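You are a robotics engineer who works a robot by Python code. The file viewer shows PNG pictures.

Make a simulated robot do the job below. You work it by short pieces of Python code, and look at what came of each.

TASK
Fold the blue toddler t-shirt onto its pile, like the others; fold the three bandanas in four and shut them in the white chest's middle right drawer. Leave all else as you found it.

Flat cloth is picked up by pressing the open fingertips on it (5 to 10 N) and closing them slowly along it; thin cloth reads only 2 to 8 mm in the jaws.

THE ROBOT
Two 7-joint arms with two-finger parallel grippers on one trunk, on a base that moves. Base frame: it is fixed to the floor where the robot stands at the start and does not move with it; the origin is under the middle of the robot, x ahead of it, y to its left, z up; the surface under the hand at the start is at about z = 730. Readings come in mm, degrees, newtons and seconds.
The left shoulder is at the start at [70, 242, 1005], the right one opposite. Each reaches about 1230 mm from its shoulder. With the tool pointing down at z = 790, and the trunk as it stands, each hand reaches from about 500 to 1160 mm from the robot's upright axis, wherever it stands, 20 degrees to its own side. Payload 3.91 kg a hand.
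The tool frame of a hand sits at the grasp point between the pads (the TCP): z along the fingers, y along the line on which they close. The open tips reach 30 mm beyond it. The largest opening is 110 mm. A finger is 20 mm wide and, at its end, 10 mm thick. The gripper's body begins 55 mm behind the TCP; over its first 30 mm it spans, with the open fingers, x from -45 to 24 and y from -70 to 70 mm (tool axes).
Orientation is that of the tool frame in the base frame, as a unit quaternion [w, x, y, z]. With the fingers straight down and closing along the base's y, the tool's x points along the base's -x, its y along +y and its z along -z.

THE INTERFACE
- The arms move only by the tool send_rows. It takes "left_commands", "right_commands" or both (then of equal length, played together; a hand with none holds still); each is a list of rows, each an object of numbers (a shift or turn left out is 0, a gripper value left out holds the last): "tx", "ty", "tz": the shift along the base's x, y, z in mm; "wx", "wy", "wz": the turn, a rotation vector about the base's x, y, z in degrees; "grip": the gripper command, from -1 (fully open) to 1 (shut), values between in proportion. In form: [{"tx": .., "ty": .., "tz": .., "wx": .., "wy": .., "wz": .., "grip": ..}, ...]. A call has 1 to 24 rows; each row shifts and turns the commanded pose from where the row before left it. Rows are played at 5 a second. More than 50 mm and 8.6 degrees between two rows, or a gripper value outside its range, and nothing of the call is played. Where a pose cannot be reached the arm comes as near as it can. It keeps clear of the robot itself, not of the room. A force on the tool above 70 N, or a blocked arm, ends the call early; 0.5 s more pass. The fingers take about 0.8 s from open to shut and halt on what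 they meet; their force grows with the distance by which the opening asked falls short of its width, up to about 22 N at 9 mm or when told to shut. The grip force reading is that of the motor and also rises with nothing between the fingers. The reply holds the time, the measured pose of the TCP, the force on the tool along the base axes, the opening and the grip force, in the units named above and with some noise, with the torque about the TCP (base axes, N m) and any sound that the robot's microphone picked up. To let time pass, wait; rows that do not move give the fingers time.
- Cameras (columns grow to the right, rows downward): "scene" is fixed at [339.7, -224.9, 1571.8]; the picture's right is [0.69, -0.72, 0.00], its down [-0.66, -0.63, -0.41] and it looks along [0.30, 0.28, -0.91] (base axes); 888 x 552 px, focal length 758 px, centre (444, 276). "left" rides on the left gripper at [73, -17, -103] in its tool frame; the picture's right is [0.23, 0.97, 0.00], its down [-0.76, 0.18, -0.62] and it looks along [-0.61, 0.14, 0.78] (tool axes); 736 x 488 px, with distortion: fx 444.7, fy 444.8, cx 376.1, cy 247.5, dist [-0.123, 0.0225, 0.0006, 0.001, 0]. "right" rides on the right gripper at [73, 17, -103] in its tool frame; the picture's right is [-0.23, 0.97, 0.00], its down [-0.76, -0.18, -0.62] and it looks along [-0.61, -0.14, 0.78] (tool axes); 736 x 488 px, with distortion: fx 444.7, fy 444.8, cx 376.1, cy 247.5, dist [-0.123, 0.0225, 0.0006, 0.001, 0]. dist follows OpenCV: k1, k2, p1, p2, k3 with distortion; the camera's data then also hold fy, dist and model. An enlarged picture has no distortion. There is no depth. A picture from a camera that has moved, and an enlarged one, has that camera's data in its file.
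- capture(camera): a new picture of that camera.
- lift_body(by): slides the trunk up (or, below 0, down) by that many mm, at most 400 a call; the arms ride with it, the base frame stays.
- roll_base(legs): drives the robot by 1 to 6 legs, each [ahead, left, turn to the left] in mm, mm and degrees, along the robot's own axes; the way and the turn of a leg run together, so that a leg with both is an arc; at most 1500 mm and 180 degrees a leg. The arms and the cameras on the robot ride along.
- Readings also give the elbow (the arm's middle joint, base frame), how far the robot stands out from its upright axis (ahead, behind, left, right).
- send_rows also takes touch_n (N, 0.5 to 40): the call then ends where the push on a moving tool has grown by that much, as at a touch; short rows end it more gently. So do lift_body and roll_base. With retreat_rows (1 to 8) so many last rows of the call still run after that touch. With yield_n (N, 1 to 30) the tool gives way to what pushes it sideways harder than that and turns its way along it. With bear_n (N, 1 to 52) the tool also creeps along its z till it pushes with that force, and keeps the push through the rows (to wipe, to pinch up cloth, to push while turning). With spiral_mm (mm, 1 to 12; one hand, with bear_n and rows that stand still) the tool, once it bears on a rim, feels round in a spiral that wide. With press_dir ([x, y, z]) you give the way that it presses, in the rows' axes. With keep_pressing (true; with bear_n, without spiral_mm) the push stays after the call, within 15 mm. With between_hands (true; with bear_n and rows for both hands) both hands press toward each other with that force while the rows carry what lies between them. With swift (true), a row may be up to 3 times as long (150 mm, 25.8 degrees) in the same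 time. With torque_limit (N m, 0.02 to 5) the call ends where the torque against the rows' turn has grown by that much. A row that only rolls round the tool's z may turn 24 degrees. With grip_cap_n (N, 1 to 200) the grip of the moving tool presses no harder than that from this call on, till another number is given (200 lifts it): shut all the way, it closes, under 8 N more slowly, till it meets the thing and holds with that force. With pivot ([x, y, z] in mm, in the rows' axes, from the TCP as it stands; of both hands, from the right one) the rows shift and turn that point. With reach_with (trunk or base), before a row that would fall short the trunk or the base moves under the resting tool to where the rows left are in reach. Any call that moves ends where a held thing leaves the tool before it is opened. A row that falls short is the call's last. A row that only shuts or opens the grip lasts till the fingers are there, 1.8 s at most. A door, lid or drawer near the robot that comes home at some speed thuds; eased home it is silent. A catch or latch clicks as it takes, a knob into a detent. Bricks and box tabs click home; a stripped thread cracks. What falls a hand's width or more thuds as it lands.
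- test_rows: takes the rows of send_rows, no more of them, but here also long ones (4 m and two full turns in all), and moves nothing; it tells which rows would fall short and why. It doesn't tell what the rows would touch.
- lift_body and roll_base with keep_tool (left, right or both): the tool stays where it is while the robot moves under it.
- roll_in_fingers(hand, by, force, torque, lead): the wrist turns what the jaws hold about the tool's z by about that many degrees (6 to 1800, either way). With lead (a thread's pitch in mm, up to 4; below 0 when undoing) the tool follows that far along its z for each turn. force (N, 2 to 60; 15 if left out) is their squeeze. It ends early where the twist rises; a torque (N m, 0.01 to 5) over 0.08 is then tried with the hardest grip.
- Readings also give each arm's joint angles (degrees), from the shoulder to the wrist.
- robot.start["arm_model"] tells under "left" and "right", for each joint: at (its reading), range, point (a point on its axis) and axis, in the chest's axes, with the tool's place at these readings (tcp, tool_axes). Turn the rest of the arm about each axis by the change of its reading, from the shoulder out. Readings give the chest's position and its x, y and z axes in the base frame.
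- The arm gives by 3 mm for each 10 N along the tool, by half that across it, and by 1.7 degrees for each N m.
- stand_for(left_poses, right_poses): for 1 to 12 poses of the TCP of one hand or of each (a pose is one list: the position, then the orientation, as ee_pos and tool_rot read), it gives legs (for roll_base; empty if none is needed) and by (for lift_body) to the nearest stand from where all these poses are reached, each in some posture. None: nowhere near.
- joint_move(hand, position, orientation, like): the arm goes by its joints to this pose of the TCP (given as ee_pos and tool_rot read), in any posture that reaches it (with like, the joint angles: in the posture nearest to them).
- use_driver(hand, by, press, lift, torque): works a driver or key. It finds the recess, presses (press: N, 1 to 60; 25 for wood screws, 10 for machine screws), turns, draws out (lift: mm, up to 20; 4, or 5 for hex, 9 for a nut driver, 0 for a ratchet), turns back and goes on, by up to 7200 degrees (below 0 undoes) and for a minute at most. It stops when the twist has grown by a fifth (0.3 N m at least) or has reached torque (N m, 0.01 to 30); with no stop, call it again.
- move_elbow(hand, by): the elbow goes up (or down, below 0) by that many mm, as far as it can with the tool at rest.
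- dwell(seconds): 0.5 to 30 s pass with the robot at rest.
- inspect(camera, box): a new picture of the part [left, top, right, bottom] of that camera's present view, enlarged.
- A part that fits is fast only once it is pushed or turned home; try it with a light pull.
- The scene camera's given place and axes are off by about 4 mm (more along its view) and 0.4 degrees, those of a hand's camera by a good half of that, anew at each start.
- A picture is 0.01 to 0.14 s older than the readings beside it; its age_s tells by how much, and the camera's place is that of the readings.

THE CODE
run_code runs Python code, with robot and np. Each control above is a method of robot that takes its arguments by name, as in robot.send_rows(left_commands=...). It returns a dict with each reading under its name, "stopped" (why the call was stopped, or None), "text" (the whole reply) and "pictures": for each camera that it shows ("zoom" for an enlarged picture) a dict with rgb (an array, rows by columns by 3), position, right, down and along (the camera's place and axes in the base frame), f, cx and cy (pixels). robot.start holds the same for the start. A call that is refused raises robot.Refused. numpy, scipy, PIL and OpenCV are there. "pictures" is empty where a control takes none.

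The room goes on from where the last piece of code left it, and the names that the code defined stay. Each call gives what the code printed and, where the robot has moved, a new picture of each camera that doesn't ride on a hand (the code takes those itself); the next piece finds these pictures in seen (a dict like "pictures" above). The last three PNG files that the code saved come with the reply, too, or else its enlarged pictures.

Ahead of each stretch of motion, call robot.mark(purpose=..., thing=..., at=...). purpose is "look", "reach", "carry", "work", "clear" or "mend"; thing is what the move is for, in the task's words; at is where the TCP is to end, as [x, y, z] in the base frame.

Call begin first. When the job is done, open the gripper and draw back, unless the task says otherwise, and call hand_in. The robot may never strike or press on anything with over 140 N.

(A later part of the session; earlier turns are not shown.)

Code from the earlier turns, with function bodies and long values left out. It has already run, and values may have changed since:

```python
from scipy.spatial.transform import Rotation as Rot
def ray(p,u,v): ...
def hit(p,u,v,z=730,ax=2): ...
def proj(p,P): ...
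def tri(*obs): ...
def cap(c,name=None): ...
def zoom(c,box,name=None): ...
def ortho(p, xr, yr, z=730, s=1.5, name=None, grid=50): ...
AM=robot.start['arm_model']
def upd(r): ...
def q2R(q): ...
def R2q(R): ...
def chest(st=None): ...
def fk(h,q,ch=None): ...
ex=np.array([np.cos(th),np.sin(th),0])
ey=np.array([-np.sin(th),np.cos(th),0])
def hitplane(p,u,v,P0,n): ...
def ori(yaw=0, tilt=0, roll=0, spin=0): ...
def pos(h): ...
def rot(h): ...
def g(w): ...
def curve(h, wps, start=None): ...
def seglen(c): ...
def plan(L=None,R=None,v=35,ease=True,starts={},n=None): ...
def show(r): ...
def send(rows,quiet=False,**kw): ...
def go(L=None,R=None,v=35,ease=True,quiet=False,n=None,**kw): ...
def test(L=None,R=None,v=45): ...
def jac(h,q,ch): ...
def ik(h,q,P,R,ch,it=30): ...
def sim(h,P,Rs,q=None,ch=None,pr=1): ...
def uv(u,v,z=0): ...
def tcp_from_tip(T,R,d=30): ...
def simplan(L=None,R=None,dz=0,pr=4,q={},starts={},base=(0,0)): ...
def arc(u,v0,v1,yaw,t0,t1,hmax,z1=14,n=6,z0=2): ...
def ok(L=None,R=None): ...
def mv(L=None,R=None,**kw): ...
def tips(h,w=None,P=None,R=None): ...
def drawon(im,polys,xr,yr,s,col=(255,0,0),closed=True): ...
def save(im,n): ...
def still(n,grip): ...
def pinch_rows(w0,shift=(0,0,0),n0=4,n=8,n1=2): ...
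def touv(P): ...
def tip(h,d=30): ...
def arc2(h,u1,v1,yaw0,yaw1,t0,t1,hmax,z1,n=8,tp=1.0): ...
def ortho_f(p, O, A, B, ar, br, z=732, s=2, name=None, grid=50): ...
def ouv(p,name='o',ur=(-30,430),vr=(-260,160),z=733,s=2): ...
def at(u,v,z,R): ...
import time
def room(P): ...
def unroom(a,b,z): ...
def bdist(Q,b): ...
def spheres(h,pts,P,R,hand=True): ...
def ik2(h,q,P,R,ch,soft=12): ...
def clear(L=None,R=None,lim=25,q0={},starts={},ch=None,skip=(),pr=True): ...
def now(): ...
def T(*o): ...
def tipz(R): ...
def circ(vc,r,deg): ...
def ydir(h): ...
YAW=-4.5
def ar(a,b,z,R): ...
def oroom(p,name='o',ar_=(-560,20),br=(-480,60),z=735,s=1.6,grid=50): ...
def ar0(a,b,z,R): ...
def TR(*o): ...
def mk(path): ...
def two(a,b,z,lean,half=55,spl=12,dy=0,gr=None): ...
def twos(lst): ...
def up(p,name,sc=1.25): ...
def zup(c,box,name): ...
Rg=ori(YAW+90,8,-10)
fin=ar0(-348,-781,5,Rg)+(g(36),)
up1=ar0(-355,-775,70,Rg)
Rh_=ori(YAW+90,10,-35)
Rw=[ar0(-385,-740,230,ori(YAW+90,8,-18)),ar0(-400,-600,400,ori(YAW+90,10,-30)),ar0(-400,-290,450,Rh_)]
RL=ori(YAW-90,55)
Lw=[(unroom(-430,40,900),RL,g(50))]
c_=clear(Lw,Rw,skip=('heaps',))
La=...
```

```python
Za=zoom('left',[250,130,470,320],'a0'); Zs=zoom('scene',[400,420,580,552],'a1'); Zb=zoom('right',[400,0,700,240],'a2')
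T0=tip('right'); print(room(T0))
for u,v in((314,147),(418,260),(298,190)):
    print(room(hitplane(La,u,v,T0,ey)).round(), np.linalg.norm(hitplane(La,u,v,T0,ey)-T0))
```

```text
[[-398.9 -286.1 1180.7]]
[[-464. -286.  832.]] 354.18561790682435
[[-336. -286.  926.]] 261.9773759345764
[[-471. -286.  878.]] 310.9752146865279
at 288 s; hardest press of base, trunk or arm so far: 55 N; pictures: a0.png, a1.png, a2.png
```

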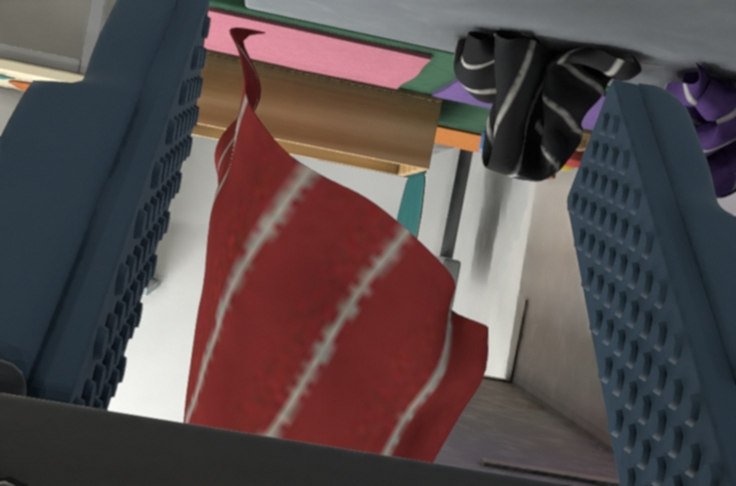

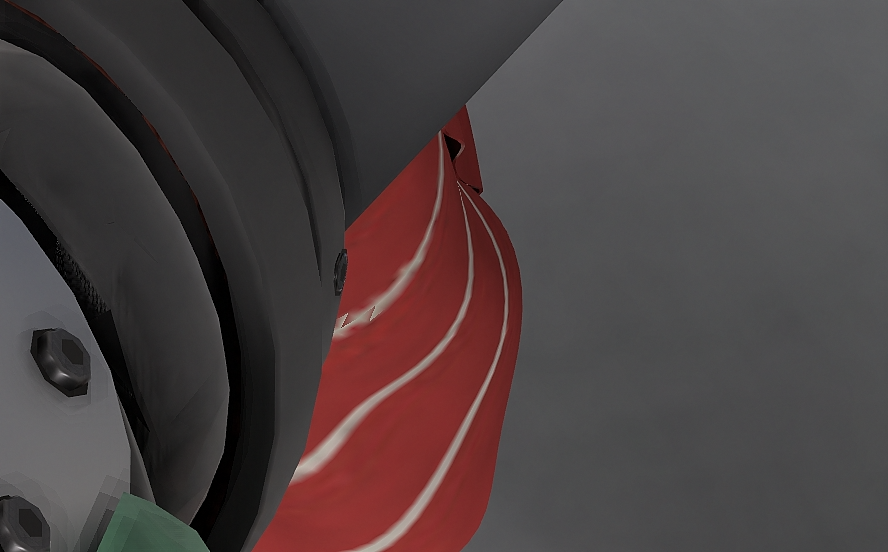

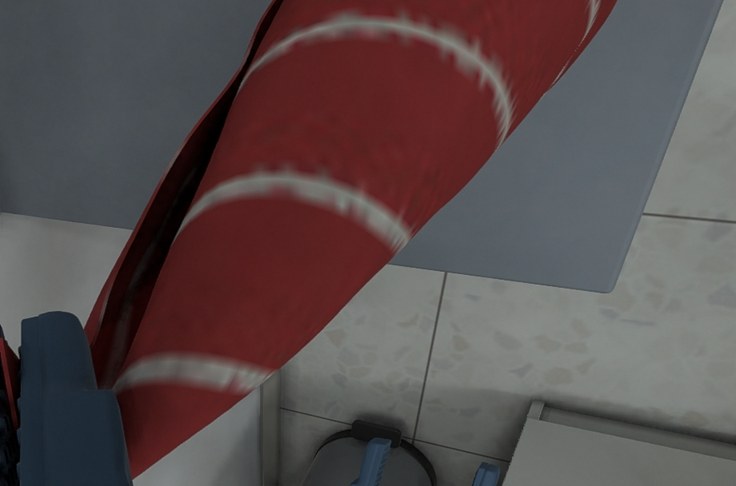

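```python
Za=zoom('left',[360,210,450,320],'a0'); Zs=zoom('scene',[470,425,540,480],'a1')
```

```text
at 288 s; hardest press of base, trunk or arm so far: 55 N; pictures: a0.png, a1.png
```

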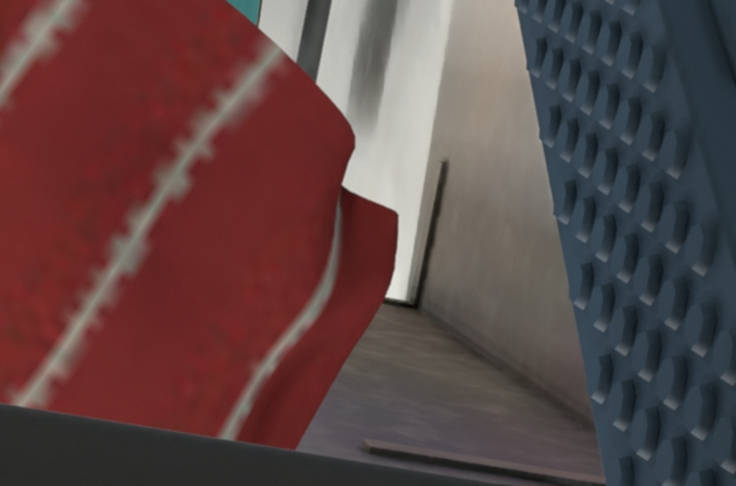

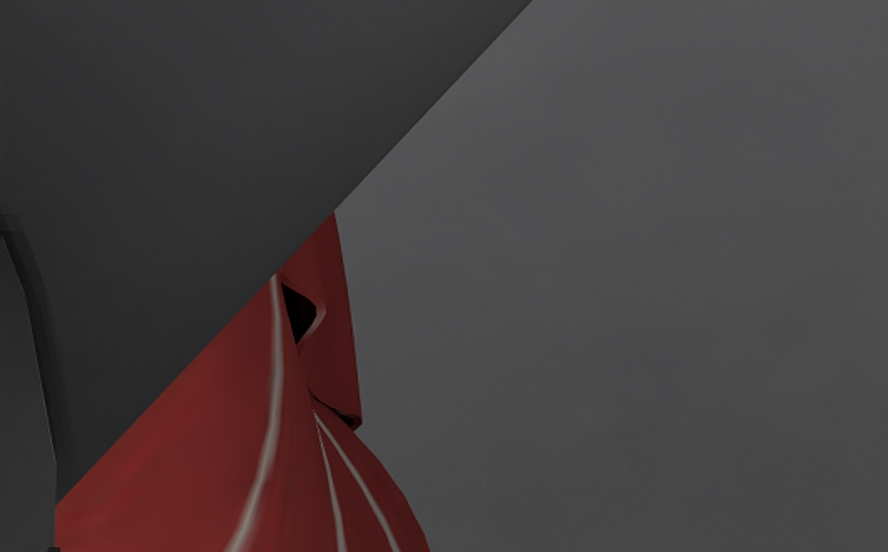

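```python
Rn=Rot.from_euler('z',85,degrees=True).as_matrix()@rot('right')
Rm_=Rot.from_euler('z',42,degrees=True).as_matrix()@rot('right')
Rw=[ar0(-400,-300,425,Rm_),ar0(-400,-310,400,Rn)]
c_=clear(None,Rw); print(c_)
robot.mark(purpose='look',thing='red bandana',at=[float(x) for x in Rw[-1][0]])
if c_>20:
    mv(None,Rw,v=32)
    time.sleep(1.5)
    La=cap('left','a0'); Za=zoom('left',[250,120,470,320],'a1')
```

```text
right N 16 err 0.0 q [  71   42  -63  115  102  -77 -108] elb [ 207. -722. 1162.] {'stuff': (53, 'cam', 16)}
 arm-arm 325 at 16
53
t 292.0 stopped: None
  left [433.5, 174.6, 901.2] F [0.0, 0.8, -0.2] w 50.7 gf 0.0 elb [29.0, 606.2, 1101.6] q [31, 69, -49, 109, 121, -57, -76]
  right [438.3, -199.4, 1154.3] F [-0.7, 0.6, -1.2] w 2.2 gf 2.6 elb [203.7, -723.5, 1160.3] q [71, 42, -63, 115, 102, -77, -108]
  chest [-216.4, -108.8, 1280.1] base [-227.3, -114.3, -4.4]
at 293 s; hardest press of base, trunk or arm so far: 55 N; pictures: scene, a0.png, a1.png
```

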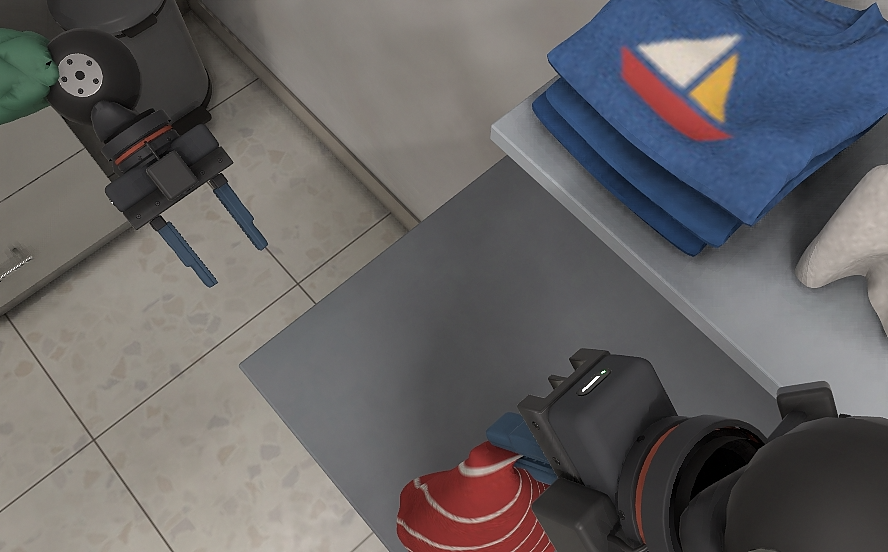

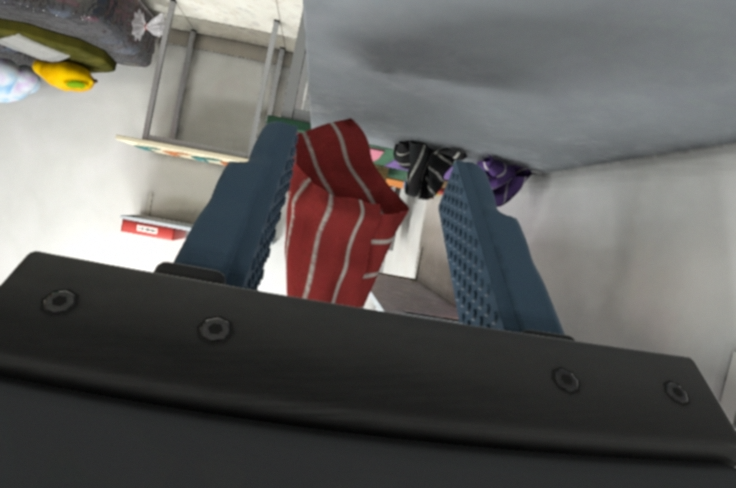

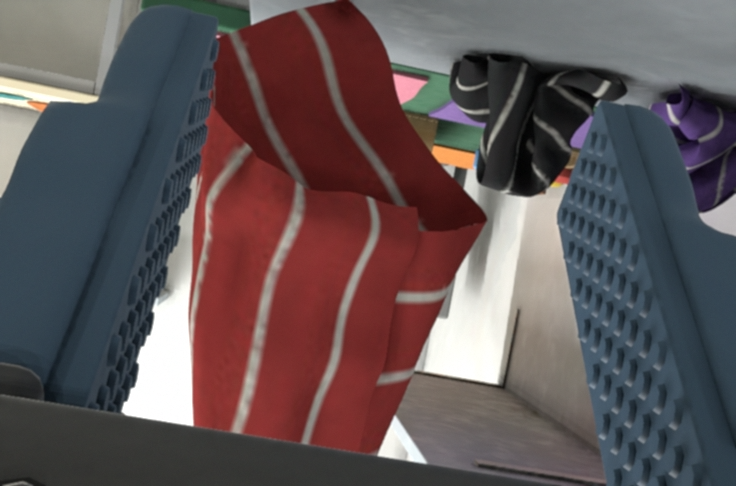

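```python
Za=zoom('left',[340,170,430,260],'a0'); Zs=zoom('scene',[380,400,580,552],'a1'); Ra2=cap('right','a2')
print([ (j['range']) for j in AM['right']['joints']] if 'joints' in AM['right'] else AM['right'])
```

```text
{'at': [43.53, 63.14, -31.73, 134.12, 85.52, -113.71, 59.72], 'range': [[-66.0, 170.0], [-23.0, 147.0], [-147.0, 147.0], [2, 145.5], [-164.0, 164.0], [-115.0, 115.0], [-172.0, 172.0]], 'point': [[61.4, -154.0, 1.6], [61.4, -240.6, 1.7], [112.3, -385.4, -50.7], [266.0, -714.6, -163.7], [371.2, -605.6, -100.8], [525.5, -336.6, 37.3], [526.4, -336.8, -17.7]], 'axis': [[0.0, -1.0, 0.0019], [-0.7191, -0.0013, -0.6949], [0.3139, -0.8927, -0.3232], [-0.149, -0.3825, 0.9119], [0.4547, 0.7924, 0.4067], [0.8638, -0.5036, 0.0156], [0.016, -0.0036, -0.9999]], 'slides': [False, False, False, False, False, False, False], 'tcp': [528.6, -337.3, -152.7], 'tool_axes': [[-0.9999, -0.0007, -0.016], [-0.0006, 1.0, -0.0036], [0.016, -0.0036, -0.9999]]}
at 293 s; hardest press of base, trunk or arm so far: 55 N; pictures: a0.png, a1.png, a2.png
```

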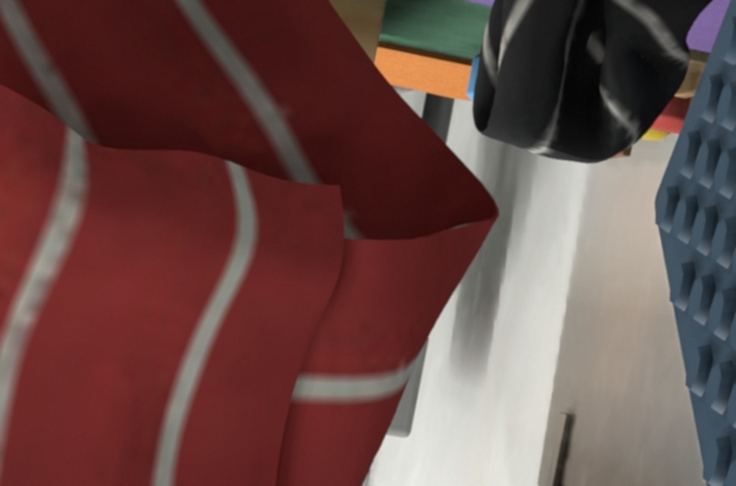

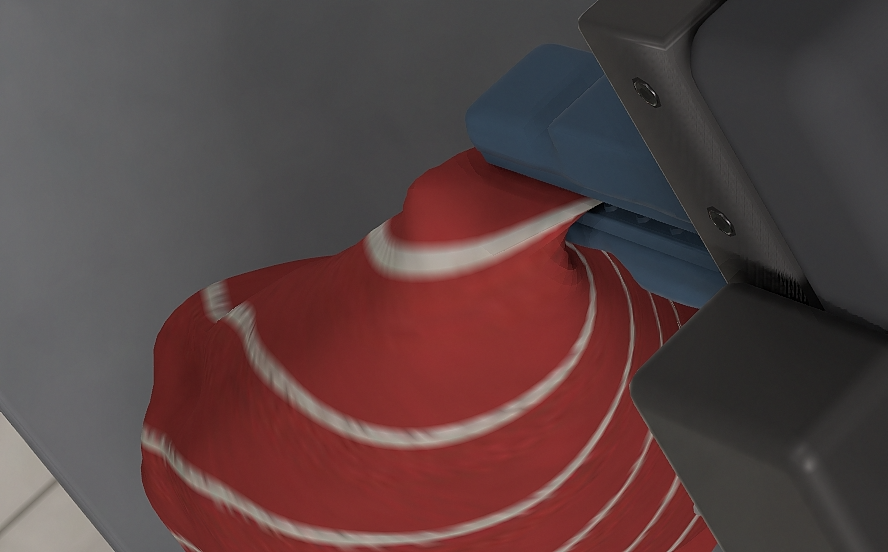

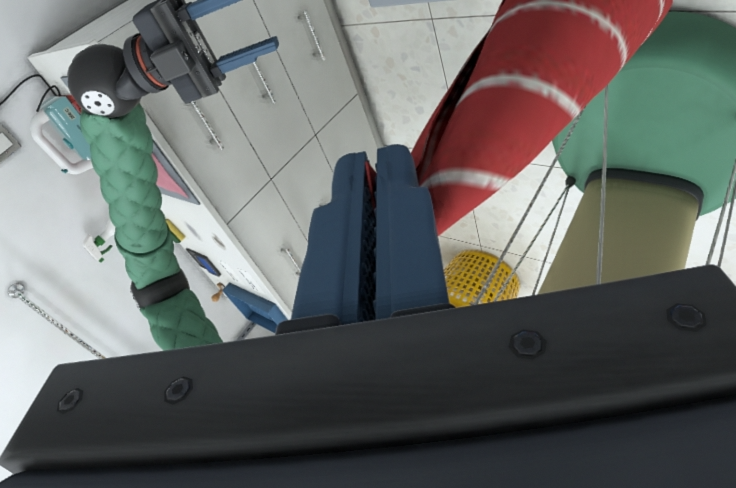

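```python
Rch2=Ra2
def moved(p,Rm,c0,c1):
    q=dict(p);q['position']=Rm@(np.array(p['position'])-c0)+c1
    for k in('right','down','along'): q[k]=Rm@np.array(p[k])
    return q
T1=tip('right')
old=moved(La,Rot.from_euler('z',85,degrees=True).as_matrix(),T0,T1)
print(room(T1).round())
for px in((418,260),(408,255),(410,240)):
    X,e=tri((Za,340,187),(old,*px)); print(room(X).round(),e,np.linalg.norm(X-T1))
X,e=tri((La,351,120),(old,314,147)); print('bottom',room(X).round(),e,np.linalg.norm(X-T1))
Zb=zoom('right',[450,0,736,310],'a0')
```

```text
[[-401. -312. 1130.]]
[[-392. -249.  877.]] [1.3, 1.3] 260.54924974586027
[[-390. -260.  876.]] [2.6, 2.6] 259.93446252509796
[[-390. -262.  868.]] [10.6, 10.6] 267.6113385714328
bottom [[-429. -374.  782.]] [3.5, 3.5] 354.6552270102072
at 293 s; hardest press of base, trunk or arm so far: 55 N; pictures: a0.png
```

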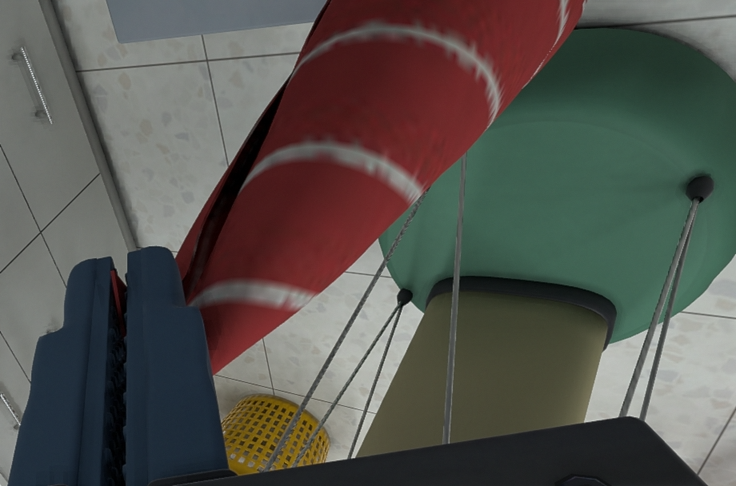

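```python
Rn=Rot.from_euler('z',35,degrees=True).as_matrix()@rot('right')
Rw=[ar0(-480,-230,400,Rn)]
RL=ori(YAW-135,50)
Lw=[ar0(-425,-90,175,RL)+(g(40),)]
c_=clear(Lw,Rw); print(c_)
```

```text
left N 9 err 0.0 q [ 48  49 -58 100 114 -94 -89] elb [ 186.  493. 1041.] {}
right N 9 err 0.0 q [  72   30  -65  113  112  -89 -130] elb [ 274. -631. 1149.] {'stuff': (54, 'cam', 0)}
 arm-arm 253 at 9
54
at 293 s; hardest press of base, trunk or arm so far: 55 N; pictures: none, as the robot has not moved
```

```python
Zprev=Za; Tprev=T1
robot.mark(purpose='reach',thing='red bandana',at=[float(x) for x in Lw[-1][0]])
mv(Lw,Rw,v=26)
time.sleep(1.5)
Lb=cap('left','a0'); Za=zoom('left',[250,100,500,320],'a1')
```

```text
t 295.4 stopped: None
  left [447.5, 55.4, 924.0] F [-0.4, 0.2, 0.7] w 40.6 gf 0.0 elb [180.2, 493.8, 1043.1] q [48, 49, -58, 100, 114, -93, -90]
  right [377.0, -108.4, 1153.7] F [0.8, 0.4, -0.3] w 2.2 gf 2.7 elb [273.1, -634.9, 1148.8] q [73, 30, -66, 113, 112, -89, -130]
  chest [-214.2, -109.6, 1279.4] base [-227.3, -114.3, -4.4]
at 296 s; hardest press of base, trunk or arm so far: 55 N; pictures: scene, a0.png, a1.png
```

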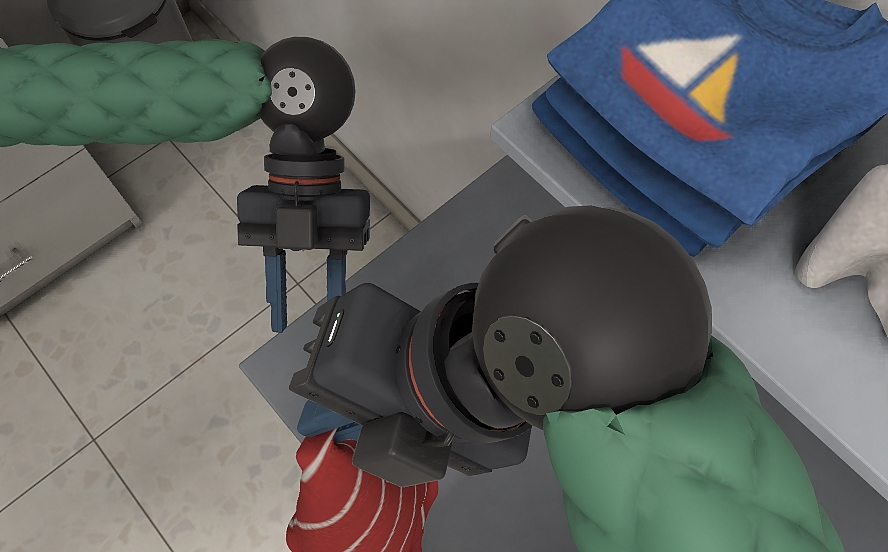

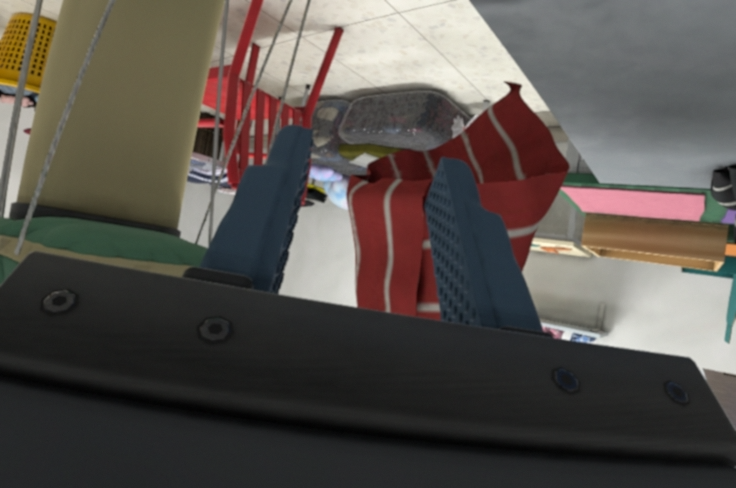

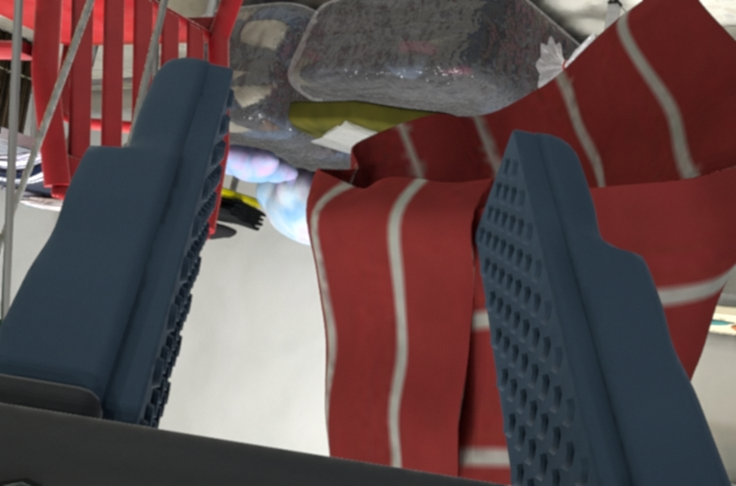

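```python
Rn=Rot.from_euler('z',-15,degrees=True).as_matrix()@rot('right')
Rw=[ar0(-410,-270,375,rot('right')),ar0(-385,-235,285,Rn)]
RL=ori(YAW-110,45)
Lw=[ar0(-390,-50,140,ori(YAW-125,48)),ar0(-360,-45,75,RL)+(g(50),)]
c_=clear(Lw,Rw,skip=('table',)); print(c_)
robot.mark(purpose='work',thing='red bandana',at=[float(x) for x in Rw[-1][0]])
if c_>20:
    mv(Lw,Rw,v=22)
    time.sleep(1)
    Lb=cap('left','a0'); Za=zoom('left',[250,100,520,320],'a1')
```

```text
left N 7 err 0.1 q [ 42  51 -57  94 107 -76 -83] elb [ 152.  512. 1024.] {}
right N 7 err 0.0 q [  67   32  -69  104  102  -81 -130] elb [ 254. -640. 1103.] {'shelf': (-5, 'cam', 6), 'pile': (13, 'cam', 6), 'stuff': (26, 'fore2', 6)}
 arm-arm 253 at 0
-5
at 296 s; hardest press of base, trunk or arm so far: 55 N; pictures: none, as the robot has not moved
```

```python
Rn=rot('right')
Rw=[ar0(-450,-260,370,Rn),ar0(-440,-230,285,Rn)]
RL=ori(YAW-105,45)
Lw=[ar0(-425,-60,140,ori(YAW-122,48)),ar0(-425,-45,75,RL)+(g(50),)]
c_=clear(Lw,Rw,skip=('table',)); print(c_)
robot.mark(purpose='work',thing='red bandana',at=[float(x) for x in Rw[-1][0]])
if c_>20:
    mv(Lw,Rw,v=22)
    time.sleep(1)
    Lb=cap('left','a0'); Za=zoom('left',[250,100,520,320],'a1')
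```

```text
left N 7 err 0.0 q [ 37  58 -56 104 106 -68 -77] elb [ 102.  554. 1039.] {}
right N 7 err 0.1 q [  66   30  -70  107  105  -87 -139] elb [ 260. -629. 1098.] {'shelf': (40, 'cam', 6), 'pile': (58, 'cam', 6)}
 arm-arm 253 at 0
40
t 298.6 stopped: None
  left [439.8, 104.8, 826.2] F [0.0, 0.1, -1.0] w 49.8 gf 0.0 elb [98.6, 552.3, 1041.1] q [37, 58, -57, 104, 105, -68, -77]
  right [415.1, -109.3, 1038.8] F [0.0, 0.2, 0.1] w 2.2 gf 2.7 elb [255.9, -628.3, 1097.3] q [66, 30, -70, 107, 105, -87, -139]
  chest [-215.1, -108.3, 1279.9] base [-227.3, -114.3, -4.4]
at 299 s; hardest press of base, trunk or arm so far: 55 N; pictures: scene, a0.png, a1.png
```

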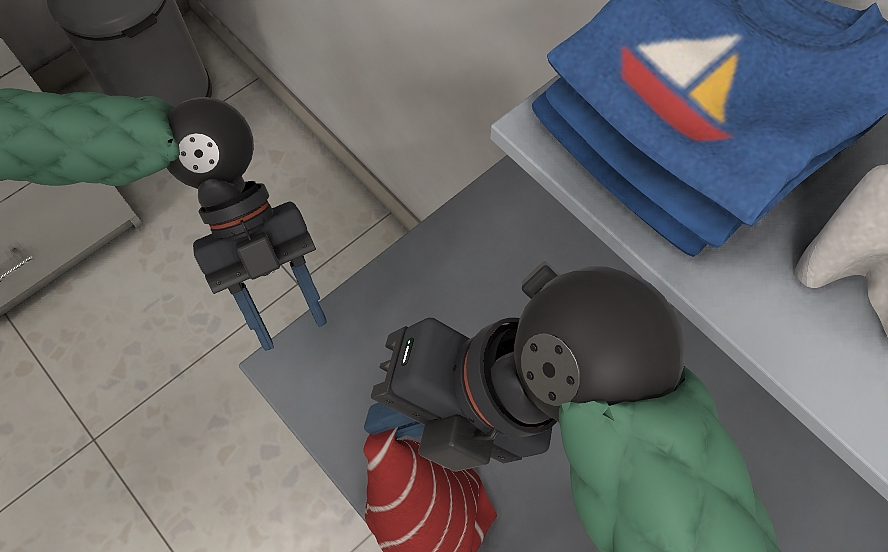

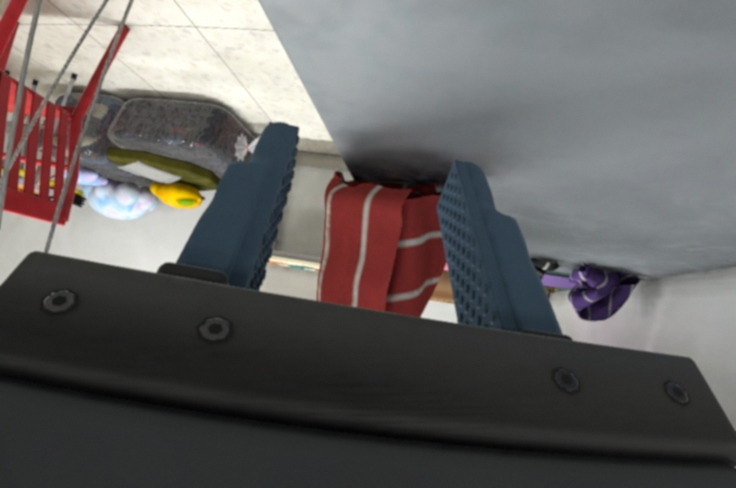

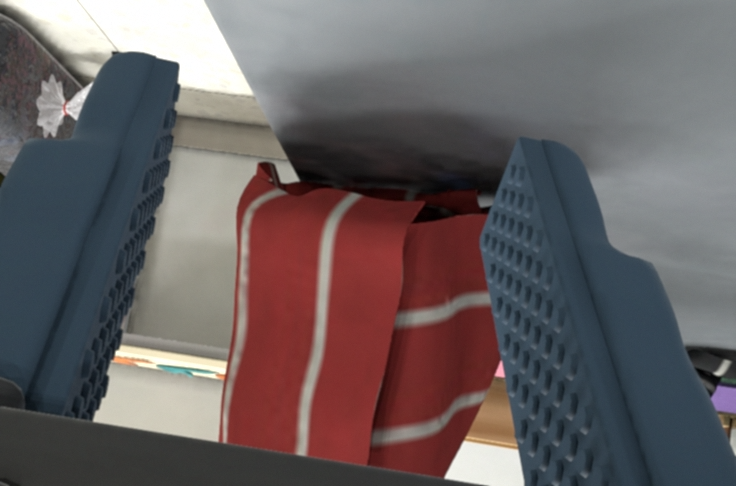

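```python
T1=tip('right');print(room(T1).round())
for b in(-150,-170,-190,-210):
    X=hitplane(Za,425,203,unroom(0,b,0),ey);print(room(X).round(),np.linalg.norm(X-T1).round())
Zprev=Za;Lprev=Lb
for yw in(-150,-165,-180):
    RL=ori(YAW+yw,40)
    Lw=[ar0(-390,-80,75,ori(YAW+(yw-105)/2,43)),ar0(-370,-140,55,RL)+(g(40),)]
    print(yw,clear(Lw,None,skip=('table',)))
```

```text
[[-440. -230. 1015.]]
[[-421. -150.  779.]] 250.0
[[-422. -170.  773.]] 249.0
[[-423. -190.  768.]] 251.0
[[-425. -210.  762.]] 254.0
left N 9 err 0.0 q [  52   37  -67   86   99  -97 -105] elb [ 249.  400. 1009.] {}
 arm-arm 164 at 9
-150 102
left N 11 err 0.0 q [  56   34  -72   84   98 -104 -116] elb [ 274.  376. 1023.] {}
 arm-arm 144 at 11
-165 89
left N 14 err 0.0 q [  65   33  -87   82  101 -103 -129] elb [ 314.  357. 1081.] {}
 arm-arm 123 at 14
-180 78
at 299 s; hardest press of base, trunk or arm so far: 55 N; pictures: none, as the robot has not moved
```

```python
RL=ori(YAW-170,38)
Lw=[ar0(-385,-85,75,ori(YAW-138,42)),ar0(-362,-155,55,RL)+(g(40),)]
robot.mark(purpose='reach',thing='red bandana',at=[float(x) for x in Lw[-1][0]])
if clear(Lw,None,skip=('table',))>20:
    mv(Lw,None,v=30)
    Lb=cap('left','a0'); Za=zoom('left',[250,100,520,320],'a1')
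```

```text
left N 12 err 0.0 q [  58   32  -75   83   97 -103 -120] elb [ 291.  359. 1035.] {}
 arm-arm 125 at 12
t 302.8 stopped: None
  left [505.0, -23.2, 808.7] F [-0.4, 0.0, 0.0] w 39.7 gf 0.0 elb [286.0, 359.9, 1042.8] q [58, 33, -75, 84, 96, -103, -120]
  right [414.7, -109.9, 1039.5] F [-0.2, 0.2, 0.5] w 2.2 gf 3.1 elb [257.8, -630.2, 1099.2] q [66, 30, -70, 107, 105, -87, -139]
  chest [-214.9, -111.5, 1280.0] base [-227.3, -114.3, -4.4]
at 303 s; hardest press of base, trunk or arm so far: 55 N; pictures: scene, a0.png, a1.png
```

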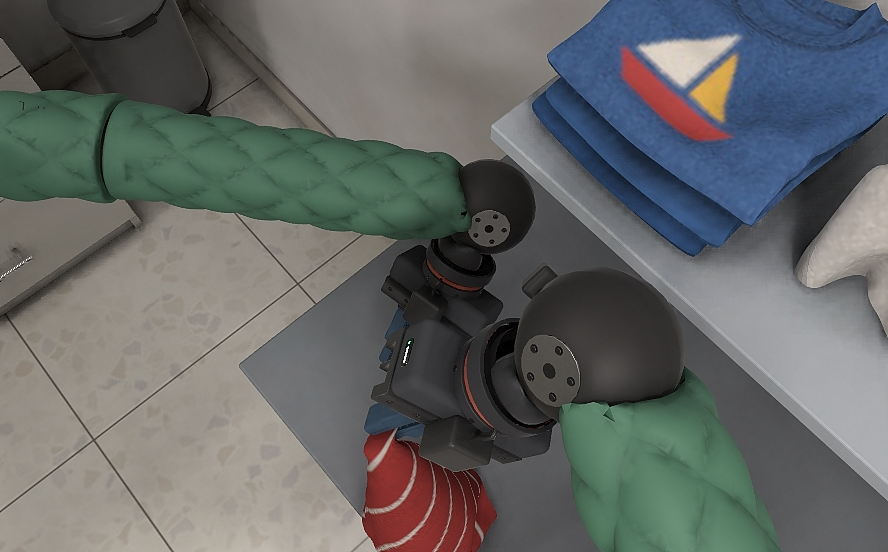

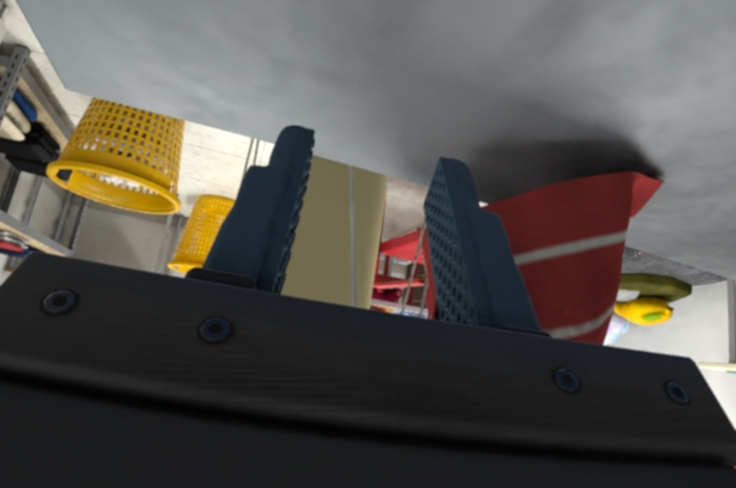

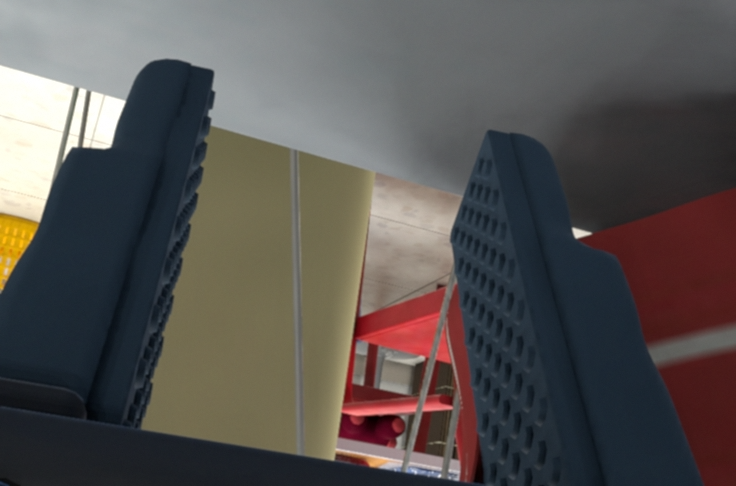

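```python
Zc=zoom('left',[390,200,470,320],'a0')
for u,v in((450,290),(455,400),(465,470)):
    print([room(hitplane(Za,u,v,unroom(a,0,0),ex))[0].round() for a in(-420,-450,-480)])
print([room(hitplane(Lb,u,v,unroom(-380,0,0),ex))[0].round() for u,v in((490,205),(560,182),(630,173))])
```

```text
[array([-420., -195.,  780.]), array([-450., -209.,  770.]), array([-480., -222.,  760.])]
[array([-420., -199.,  805.]), array([-450., -214.,  798.]), array([-480., -228.,  792.])]
[array([-420., -204.,  819.]), array([-450., -219.,  816.]), array([-480., -234.,  812.])]
[array([-380., -206.,  775.]), array([-380., -244.,  754.]), array([-380., -291.,  735.])]
at 303 s; hardest press of base, trunk or arm so far: 55 N; pictures: a0.png
```

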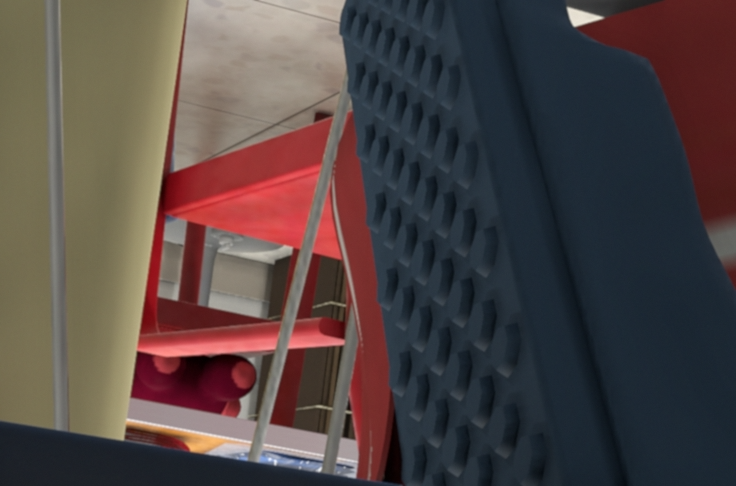

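```python
RL=ori(YAW-172,38)
Lw=[ar0(-368,-188,48,RL)+(g(36),)]
robot.mark(purpose='reach',thing='red bandana',at=[float(x) for x in Lw[-1][0]])
if clear(Lw,None,skip=('table',))>20:
    mv(Lw,None,v=20)
    Lb=cap('left','a0'); Za=zoom('left',[280,120,500,320],'a1')
```

```text
left N 3 err 0.1 q [  58   30  -76   83   96 -103 -119] elb [ 298.  334. 1029.] {}
 arm-arm 109 at 3
t 304.0 stopped: None
  left [498.5, -59.1, 801.4] F [-0.2, -0.2, -0.7] w 36.7 gf 0.0 elb [291.4, 333.4, 1030.4] q [58, 30, -76, 83, 95, -103, -119]
  right [414.8, -110.2, 1039.5] F [-0.2, -0.9, 0.3] w 2.2 gf 2.9 elb [257.8, -630.2, 1099.2] q [66, 30, -70, 107, 105, -87, -139]
  chest [-214.8, -112.0, 1280.0] base [-227.3, -114.3, -4.4]
at 304 s; hardest press of base, trunk or arm so far: 55 N; pictures: scene, a0.png, a1.png
```

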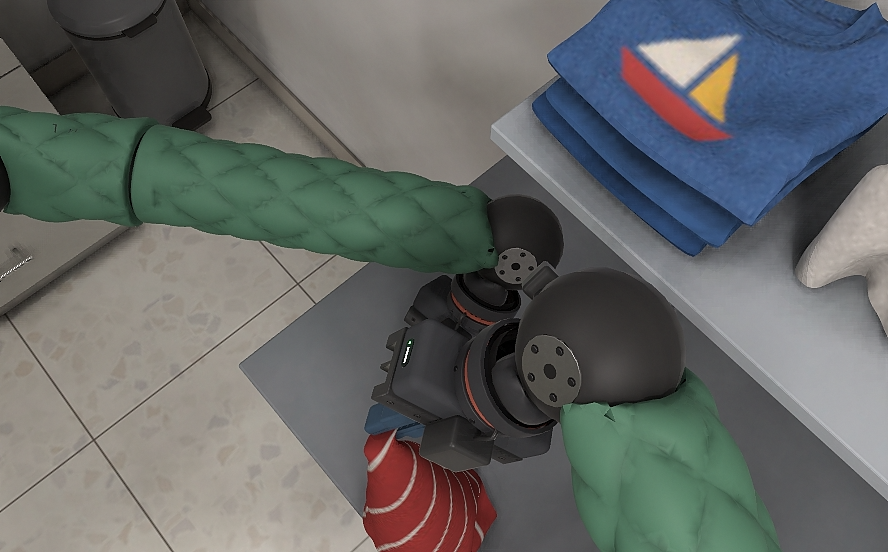

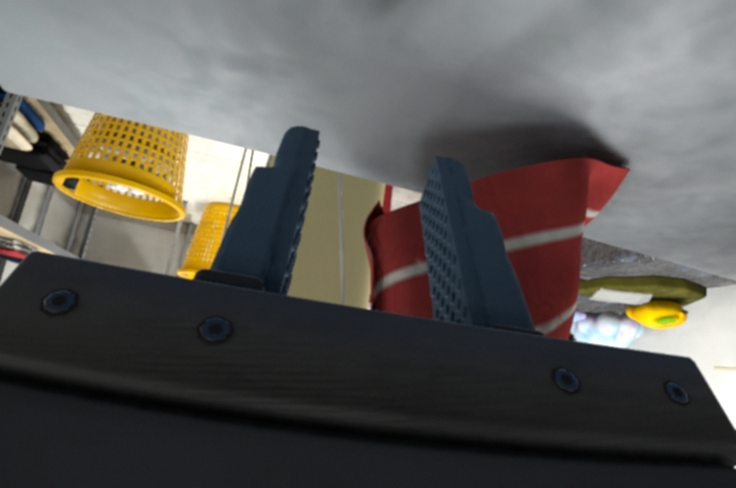

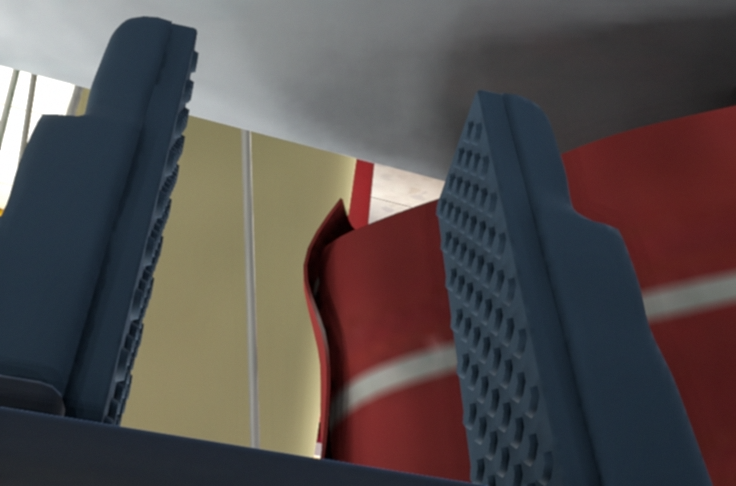

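```python
Zc=zoom('left',[345,190,425,310],'a0')
for px in((340,200),(308,262),(318,240),(312,290)):
    print(px,TR((Zprev,425,203),(Za,*px)))
for px in((325,350),(328,400),(327,440),(315,300)):
    print(px,TR((Zprev,398,305),(Za,*px)))
print(room(tip('left')))
```

```text
(340, 200) (array([-424.5, -205.1,   34.5]), [0.9, 0.9])
(308, 262) (array([-425.4, -199.6,   42.2]), [7.0, 7.0])
(318, 240) (array([-425.2, -201.3,   39.5]), [4.8, 4.8])
(312, 290) (array([-425.8, -200.7,   44.7]), [9.7, 9.7])
(325, 350) (array([-427.7, -207.6,   66.6]), [1.3, 1.3])
(328, 400) (array([-428.4, -209.4,   71.2]), [3.6, 3.6])
(327, 440) (array([-428.6, -209.8,   75.1]), [7.5, 7.5])
(315, 300) (array([-426.3, -204.1,   62.5]), [6.1, 6.1])
[[-366.2 -187.6  777.7]]
at 304 s; hardest press of base, trunk or arm so far: 55 N; pictures: a0.png
```

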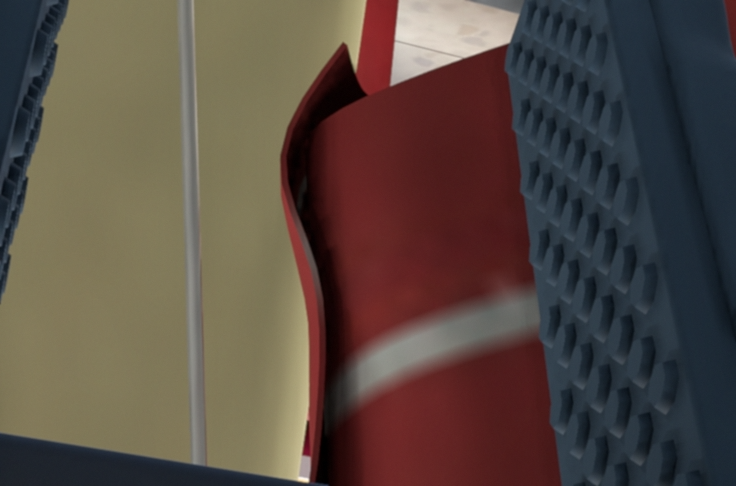

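```python
def match(p1,u,v,p2,poly):
    poly=np.array(poly,float);best=None
    for i in range(len(poly)-1):
        for t in np.linspace(0,1,40):
            q=poly[i]*(1-t)+poly[i+1]*t;X,e=TR((p1,u,v),(p2,*q))
            if best is None or e[0]<best[1]: best=(X.round(1),e[0],q.round())
    return best
edge=[(328,243),(355,229),(438,202),(565,155),(650,127),(736,105)]
for u,v in((412,223),(440,219),(465,215),(488,213)): print(match(Zprev,u,v,Za,edge))
stripe=[(330,415),(350,392),(400,368),(455,355),(645,305),(736,288)]
for u,v in((398,320),(440,313),(488,298)): print(match(Zprev,u,v,Za,stripe))
```

```text
(array([-427.8, -209.8,   39.7]), 0.0, array([353., 230.]))
(array([-419.4, -221.9,   33.9]), 0.0, array([427., 205.]))
(array([-411.4, -232.7,   28.5]), 0.0, array([497., 180.]))
(array([-403.5, -240.8,   24.4]), 0.0, array([555., 159.]))
(array([-427.6, -215. ,   71.7]), 0.0, array([356., 389.]))
(array([-414.6, -225.7,   65.6]), 0.0, array([437., 359.]))
(array([-398.8, -256.7,   52.4]), 0.0, array([630., 309.]))
at 304 s; hardest press of base, trunk or arm so far: 55 N; pictures: none, as the robot has not moved
```

```python
RL=ori(YAW-178,38)
Lw=[ar0(-390,-193,42,RL)+(g(28),),ar0(-414,-194,40,RL)+(g(28),)]
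robot.mark(purpose='reach',thing='red bandana',at=[float(x) for x in Lw[-1][0]])
if clear(Lw,None,skip=('table',))>20:
    mv(Lw,None,v=14)
    Lb=cap('left','a0'); Za=zoom('left',[280,100,500,320],'a1')
```

```text
left N 3 err 0.0 q [  58   31  -80   89   95 -103 -120] elb [ 292.  345. 1029.] {}
 arm-arm 93 at 3
t 305.6 stopped: None
  left [447.9, -64.4, 794.4] F [-0.3, -1.1, 0.1] w 28.6 gf 0.0 elb [291.3, 344.1, 1031.5] q [58, 31, -80, 89, 95, -103, -120]
  right [414.9, -110.4, 1039.5] F [0.2, 0.5, 0.1] w 2.2 gf 2.5 elb [257.8, -630.2, 1099.2] q [66, 30, -70, 107, 105, -87, -139]
  chest [-215.1, -111.9, 1280.1] base [-227.3, -114.3, -4.4]
at 306 s; hardest press of base, trunk or arm so far: 55 N; pictures: scene, a0.png, a1.png
```

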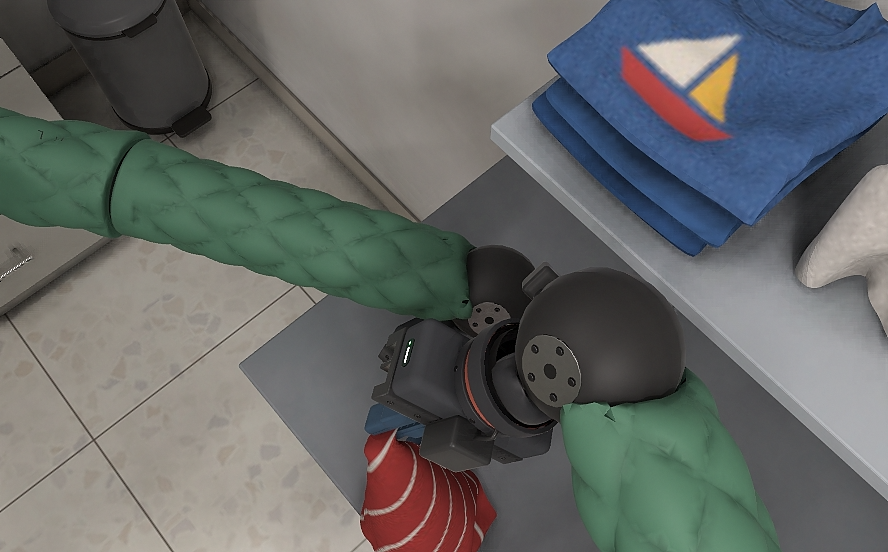

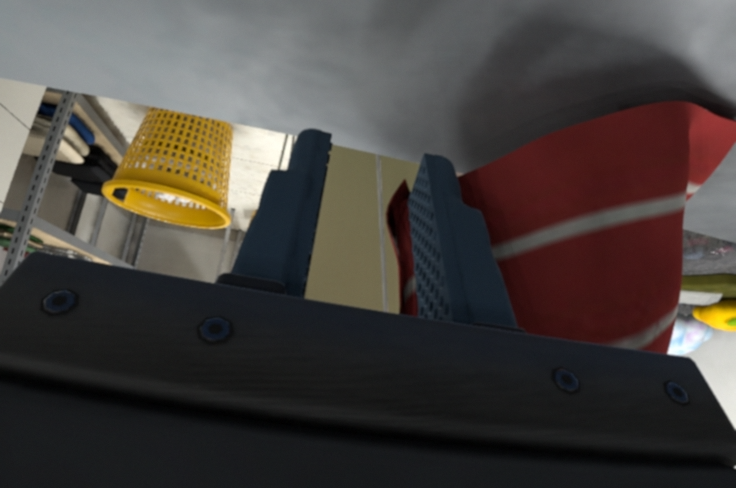

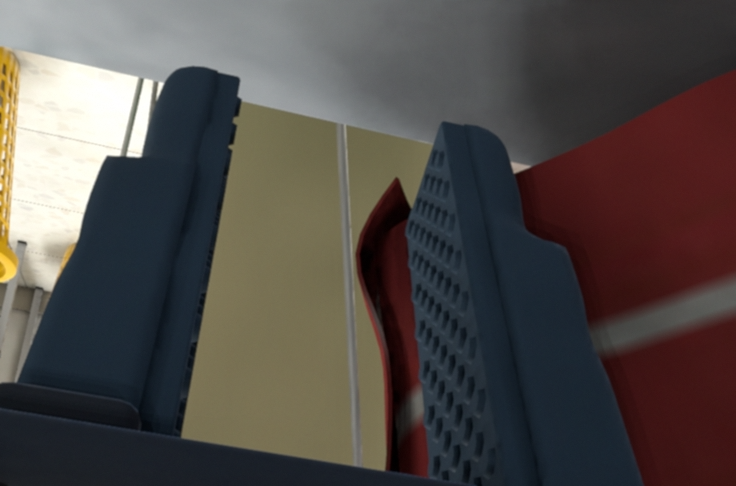

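```python
Lw=[ar0(-440,-195,38,RL)+(g(28),)]
robot.mark(purpose='reach',thing='red bandana',at=[float(x) for x in Lw[-1][0]])
go(Lw,None,v=12)
Lb=cap('left','a0'); Za=zoom('left',[280,100,500,320],'a1')
```

```text
t 306.9 stopped: None
  left [424.5, -63.9, 791.0] F [-0.4, 0.9, 0.2] w 28.6 gf 0.0 elb [277.4, 352.7, 1026.6] q [57, 33, -80, 92, 95, -102, -118]
  right [414.8, -110.3, 1039.5] F [-0.2, -0.8, 1.1] w 2.2 gf 2.5 elb [257.8, -630.2, 1099.2] q [66, 30, -70, 107, 105, -87, -139]
  chest [-215.4, -111.8, 1280.0] base [-227.3, -114.3, -4.4]
at 308 s; hardest press of base, trunk or arm so far: 55 N; pictures: scene, a0.png, a1.png
```

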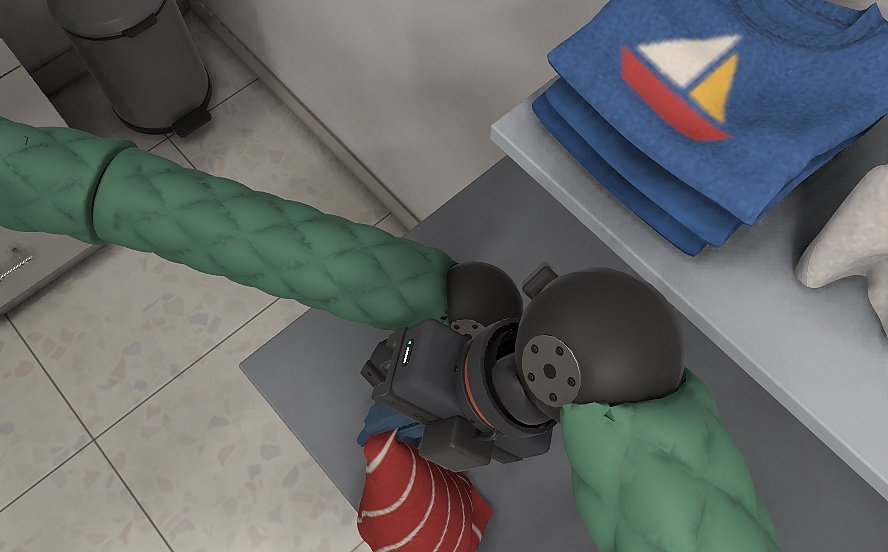

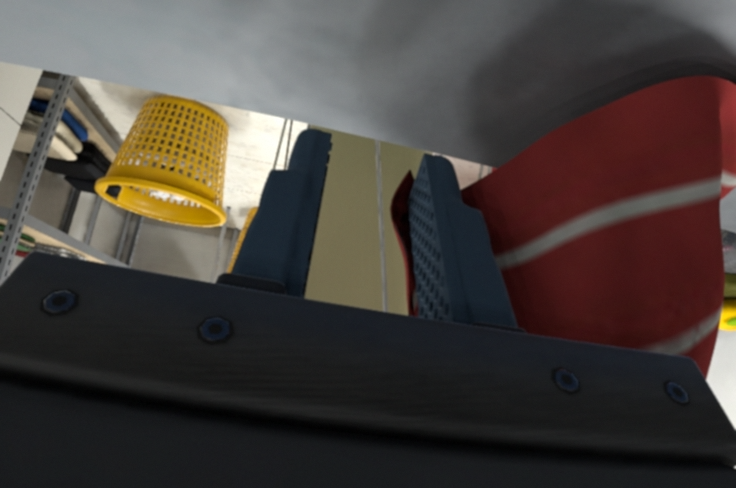

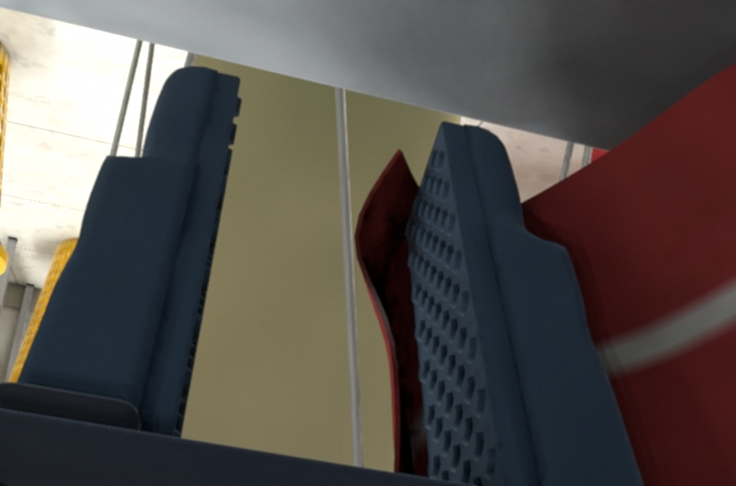

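```python
RL=ori(YAW-186,38)
Lw=[ar0(-448,-190,36,ori(YAW-182,38))+(g(28),),ar0(-456,-180,35,RL)+(g(28),)]
robot.mark(purpose='reach',thing='red bandana',at=[float(x) for x in Lw[-1][0]])
if clear(Lw,None,skip=('table',))>20:
    mv(Lw,None,v=12)
    Lb=cap('left','a0'); Za=zoom('left',[280,100,500,320],'a1')
```

```text
left N 3 err 0.0 q [  59   33  -84   94   94 -103 -124] elb [ 287.  363. 1037.] {}
 arm-arm 90 at 3
t 309.0 stopped: None
  left [410.0, -49.1, 789.2] F [-0.1, 0.1, -0.1] w 28.6 gf 0.0 elb [288.3, 365.7, 1050.7] q [60, 34, -86, 95, 95, -101, -124]
  right [414.9, -110.3, 1039.5] F [0.6, 0.5, -0.4] w 2.2 gf 2.3 elb [258.1, -627.6, 1097.0] q [66, 30, -70, 107, 105, -87, -139]
  chest [-215.2, -111.9, 1279.6] base [-227.3, -114.3, -4.4]
at 309 s; hardest press of base, trunk or arm so far: 55 N; pictures: scene, a0.png, a1.png
```

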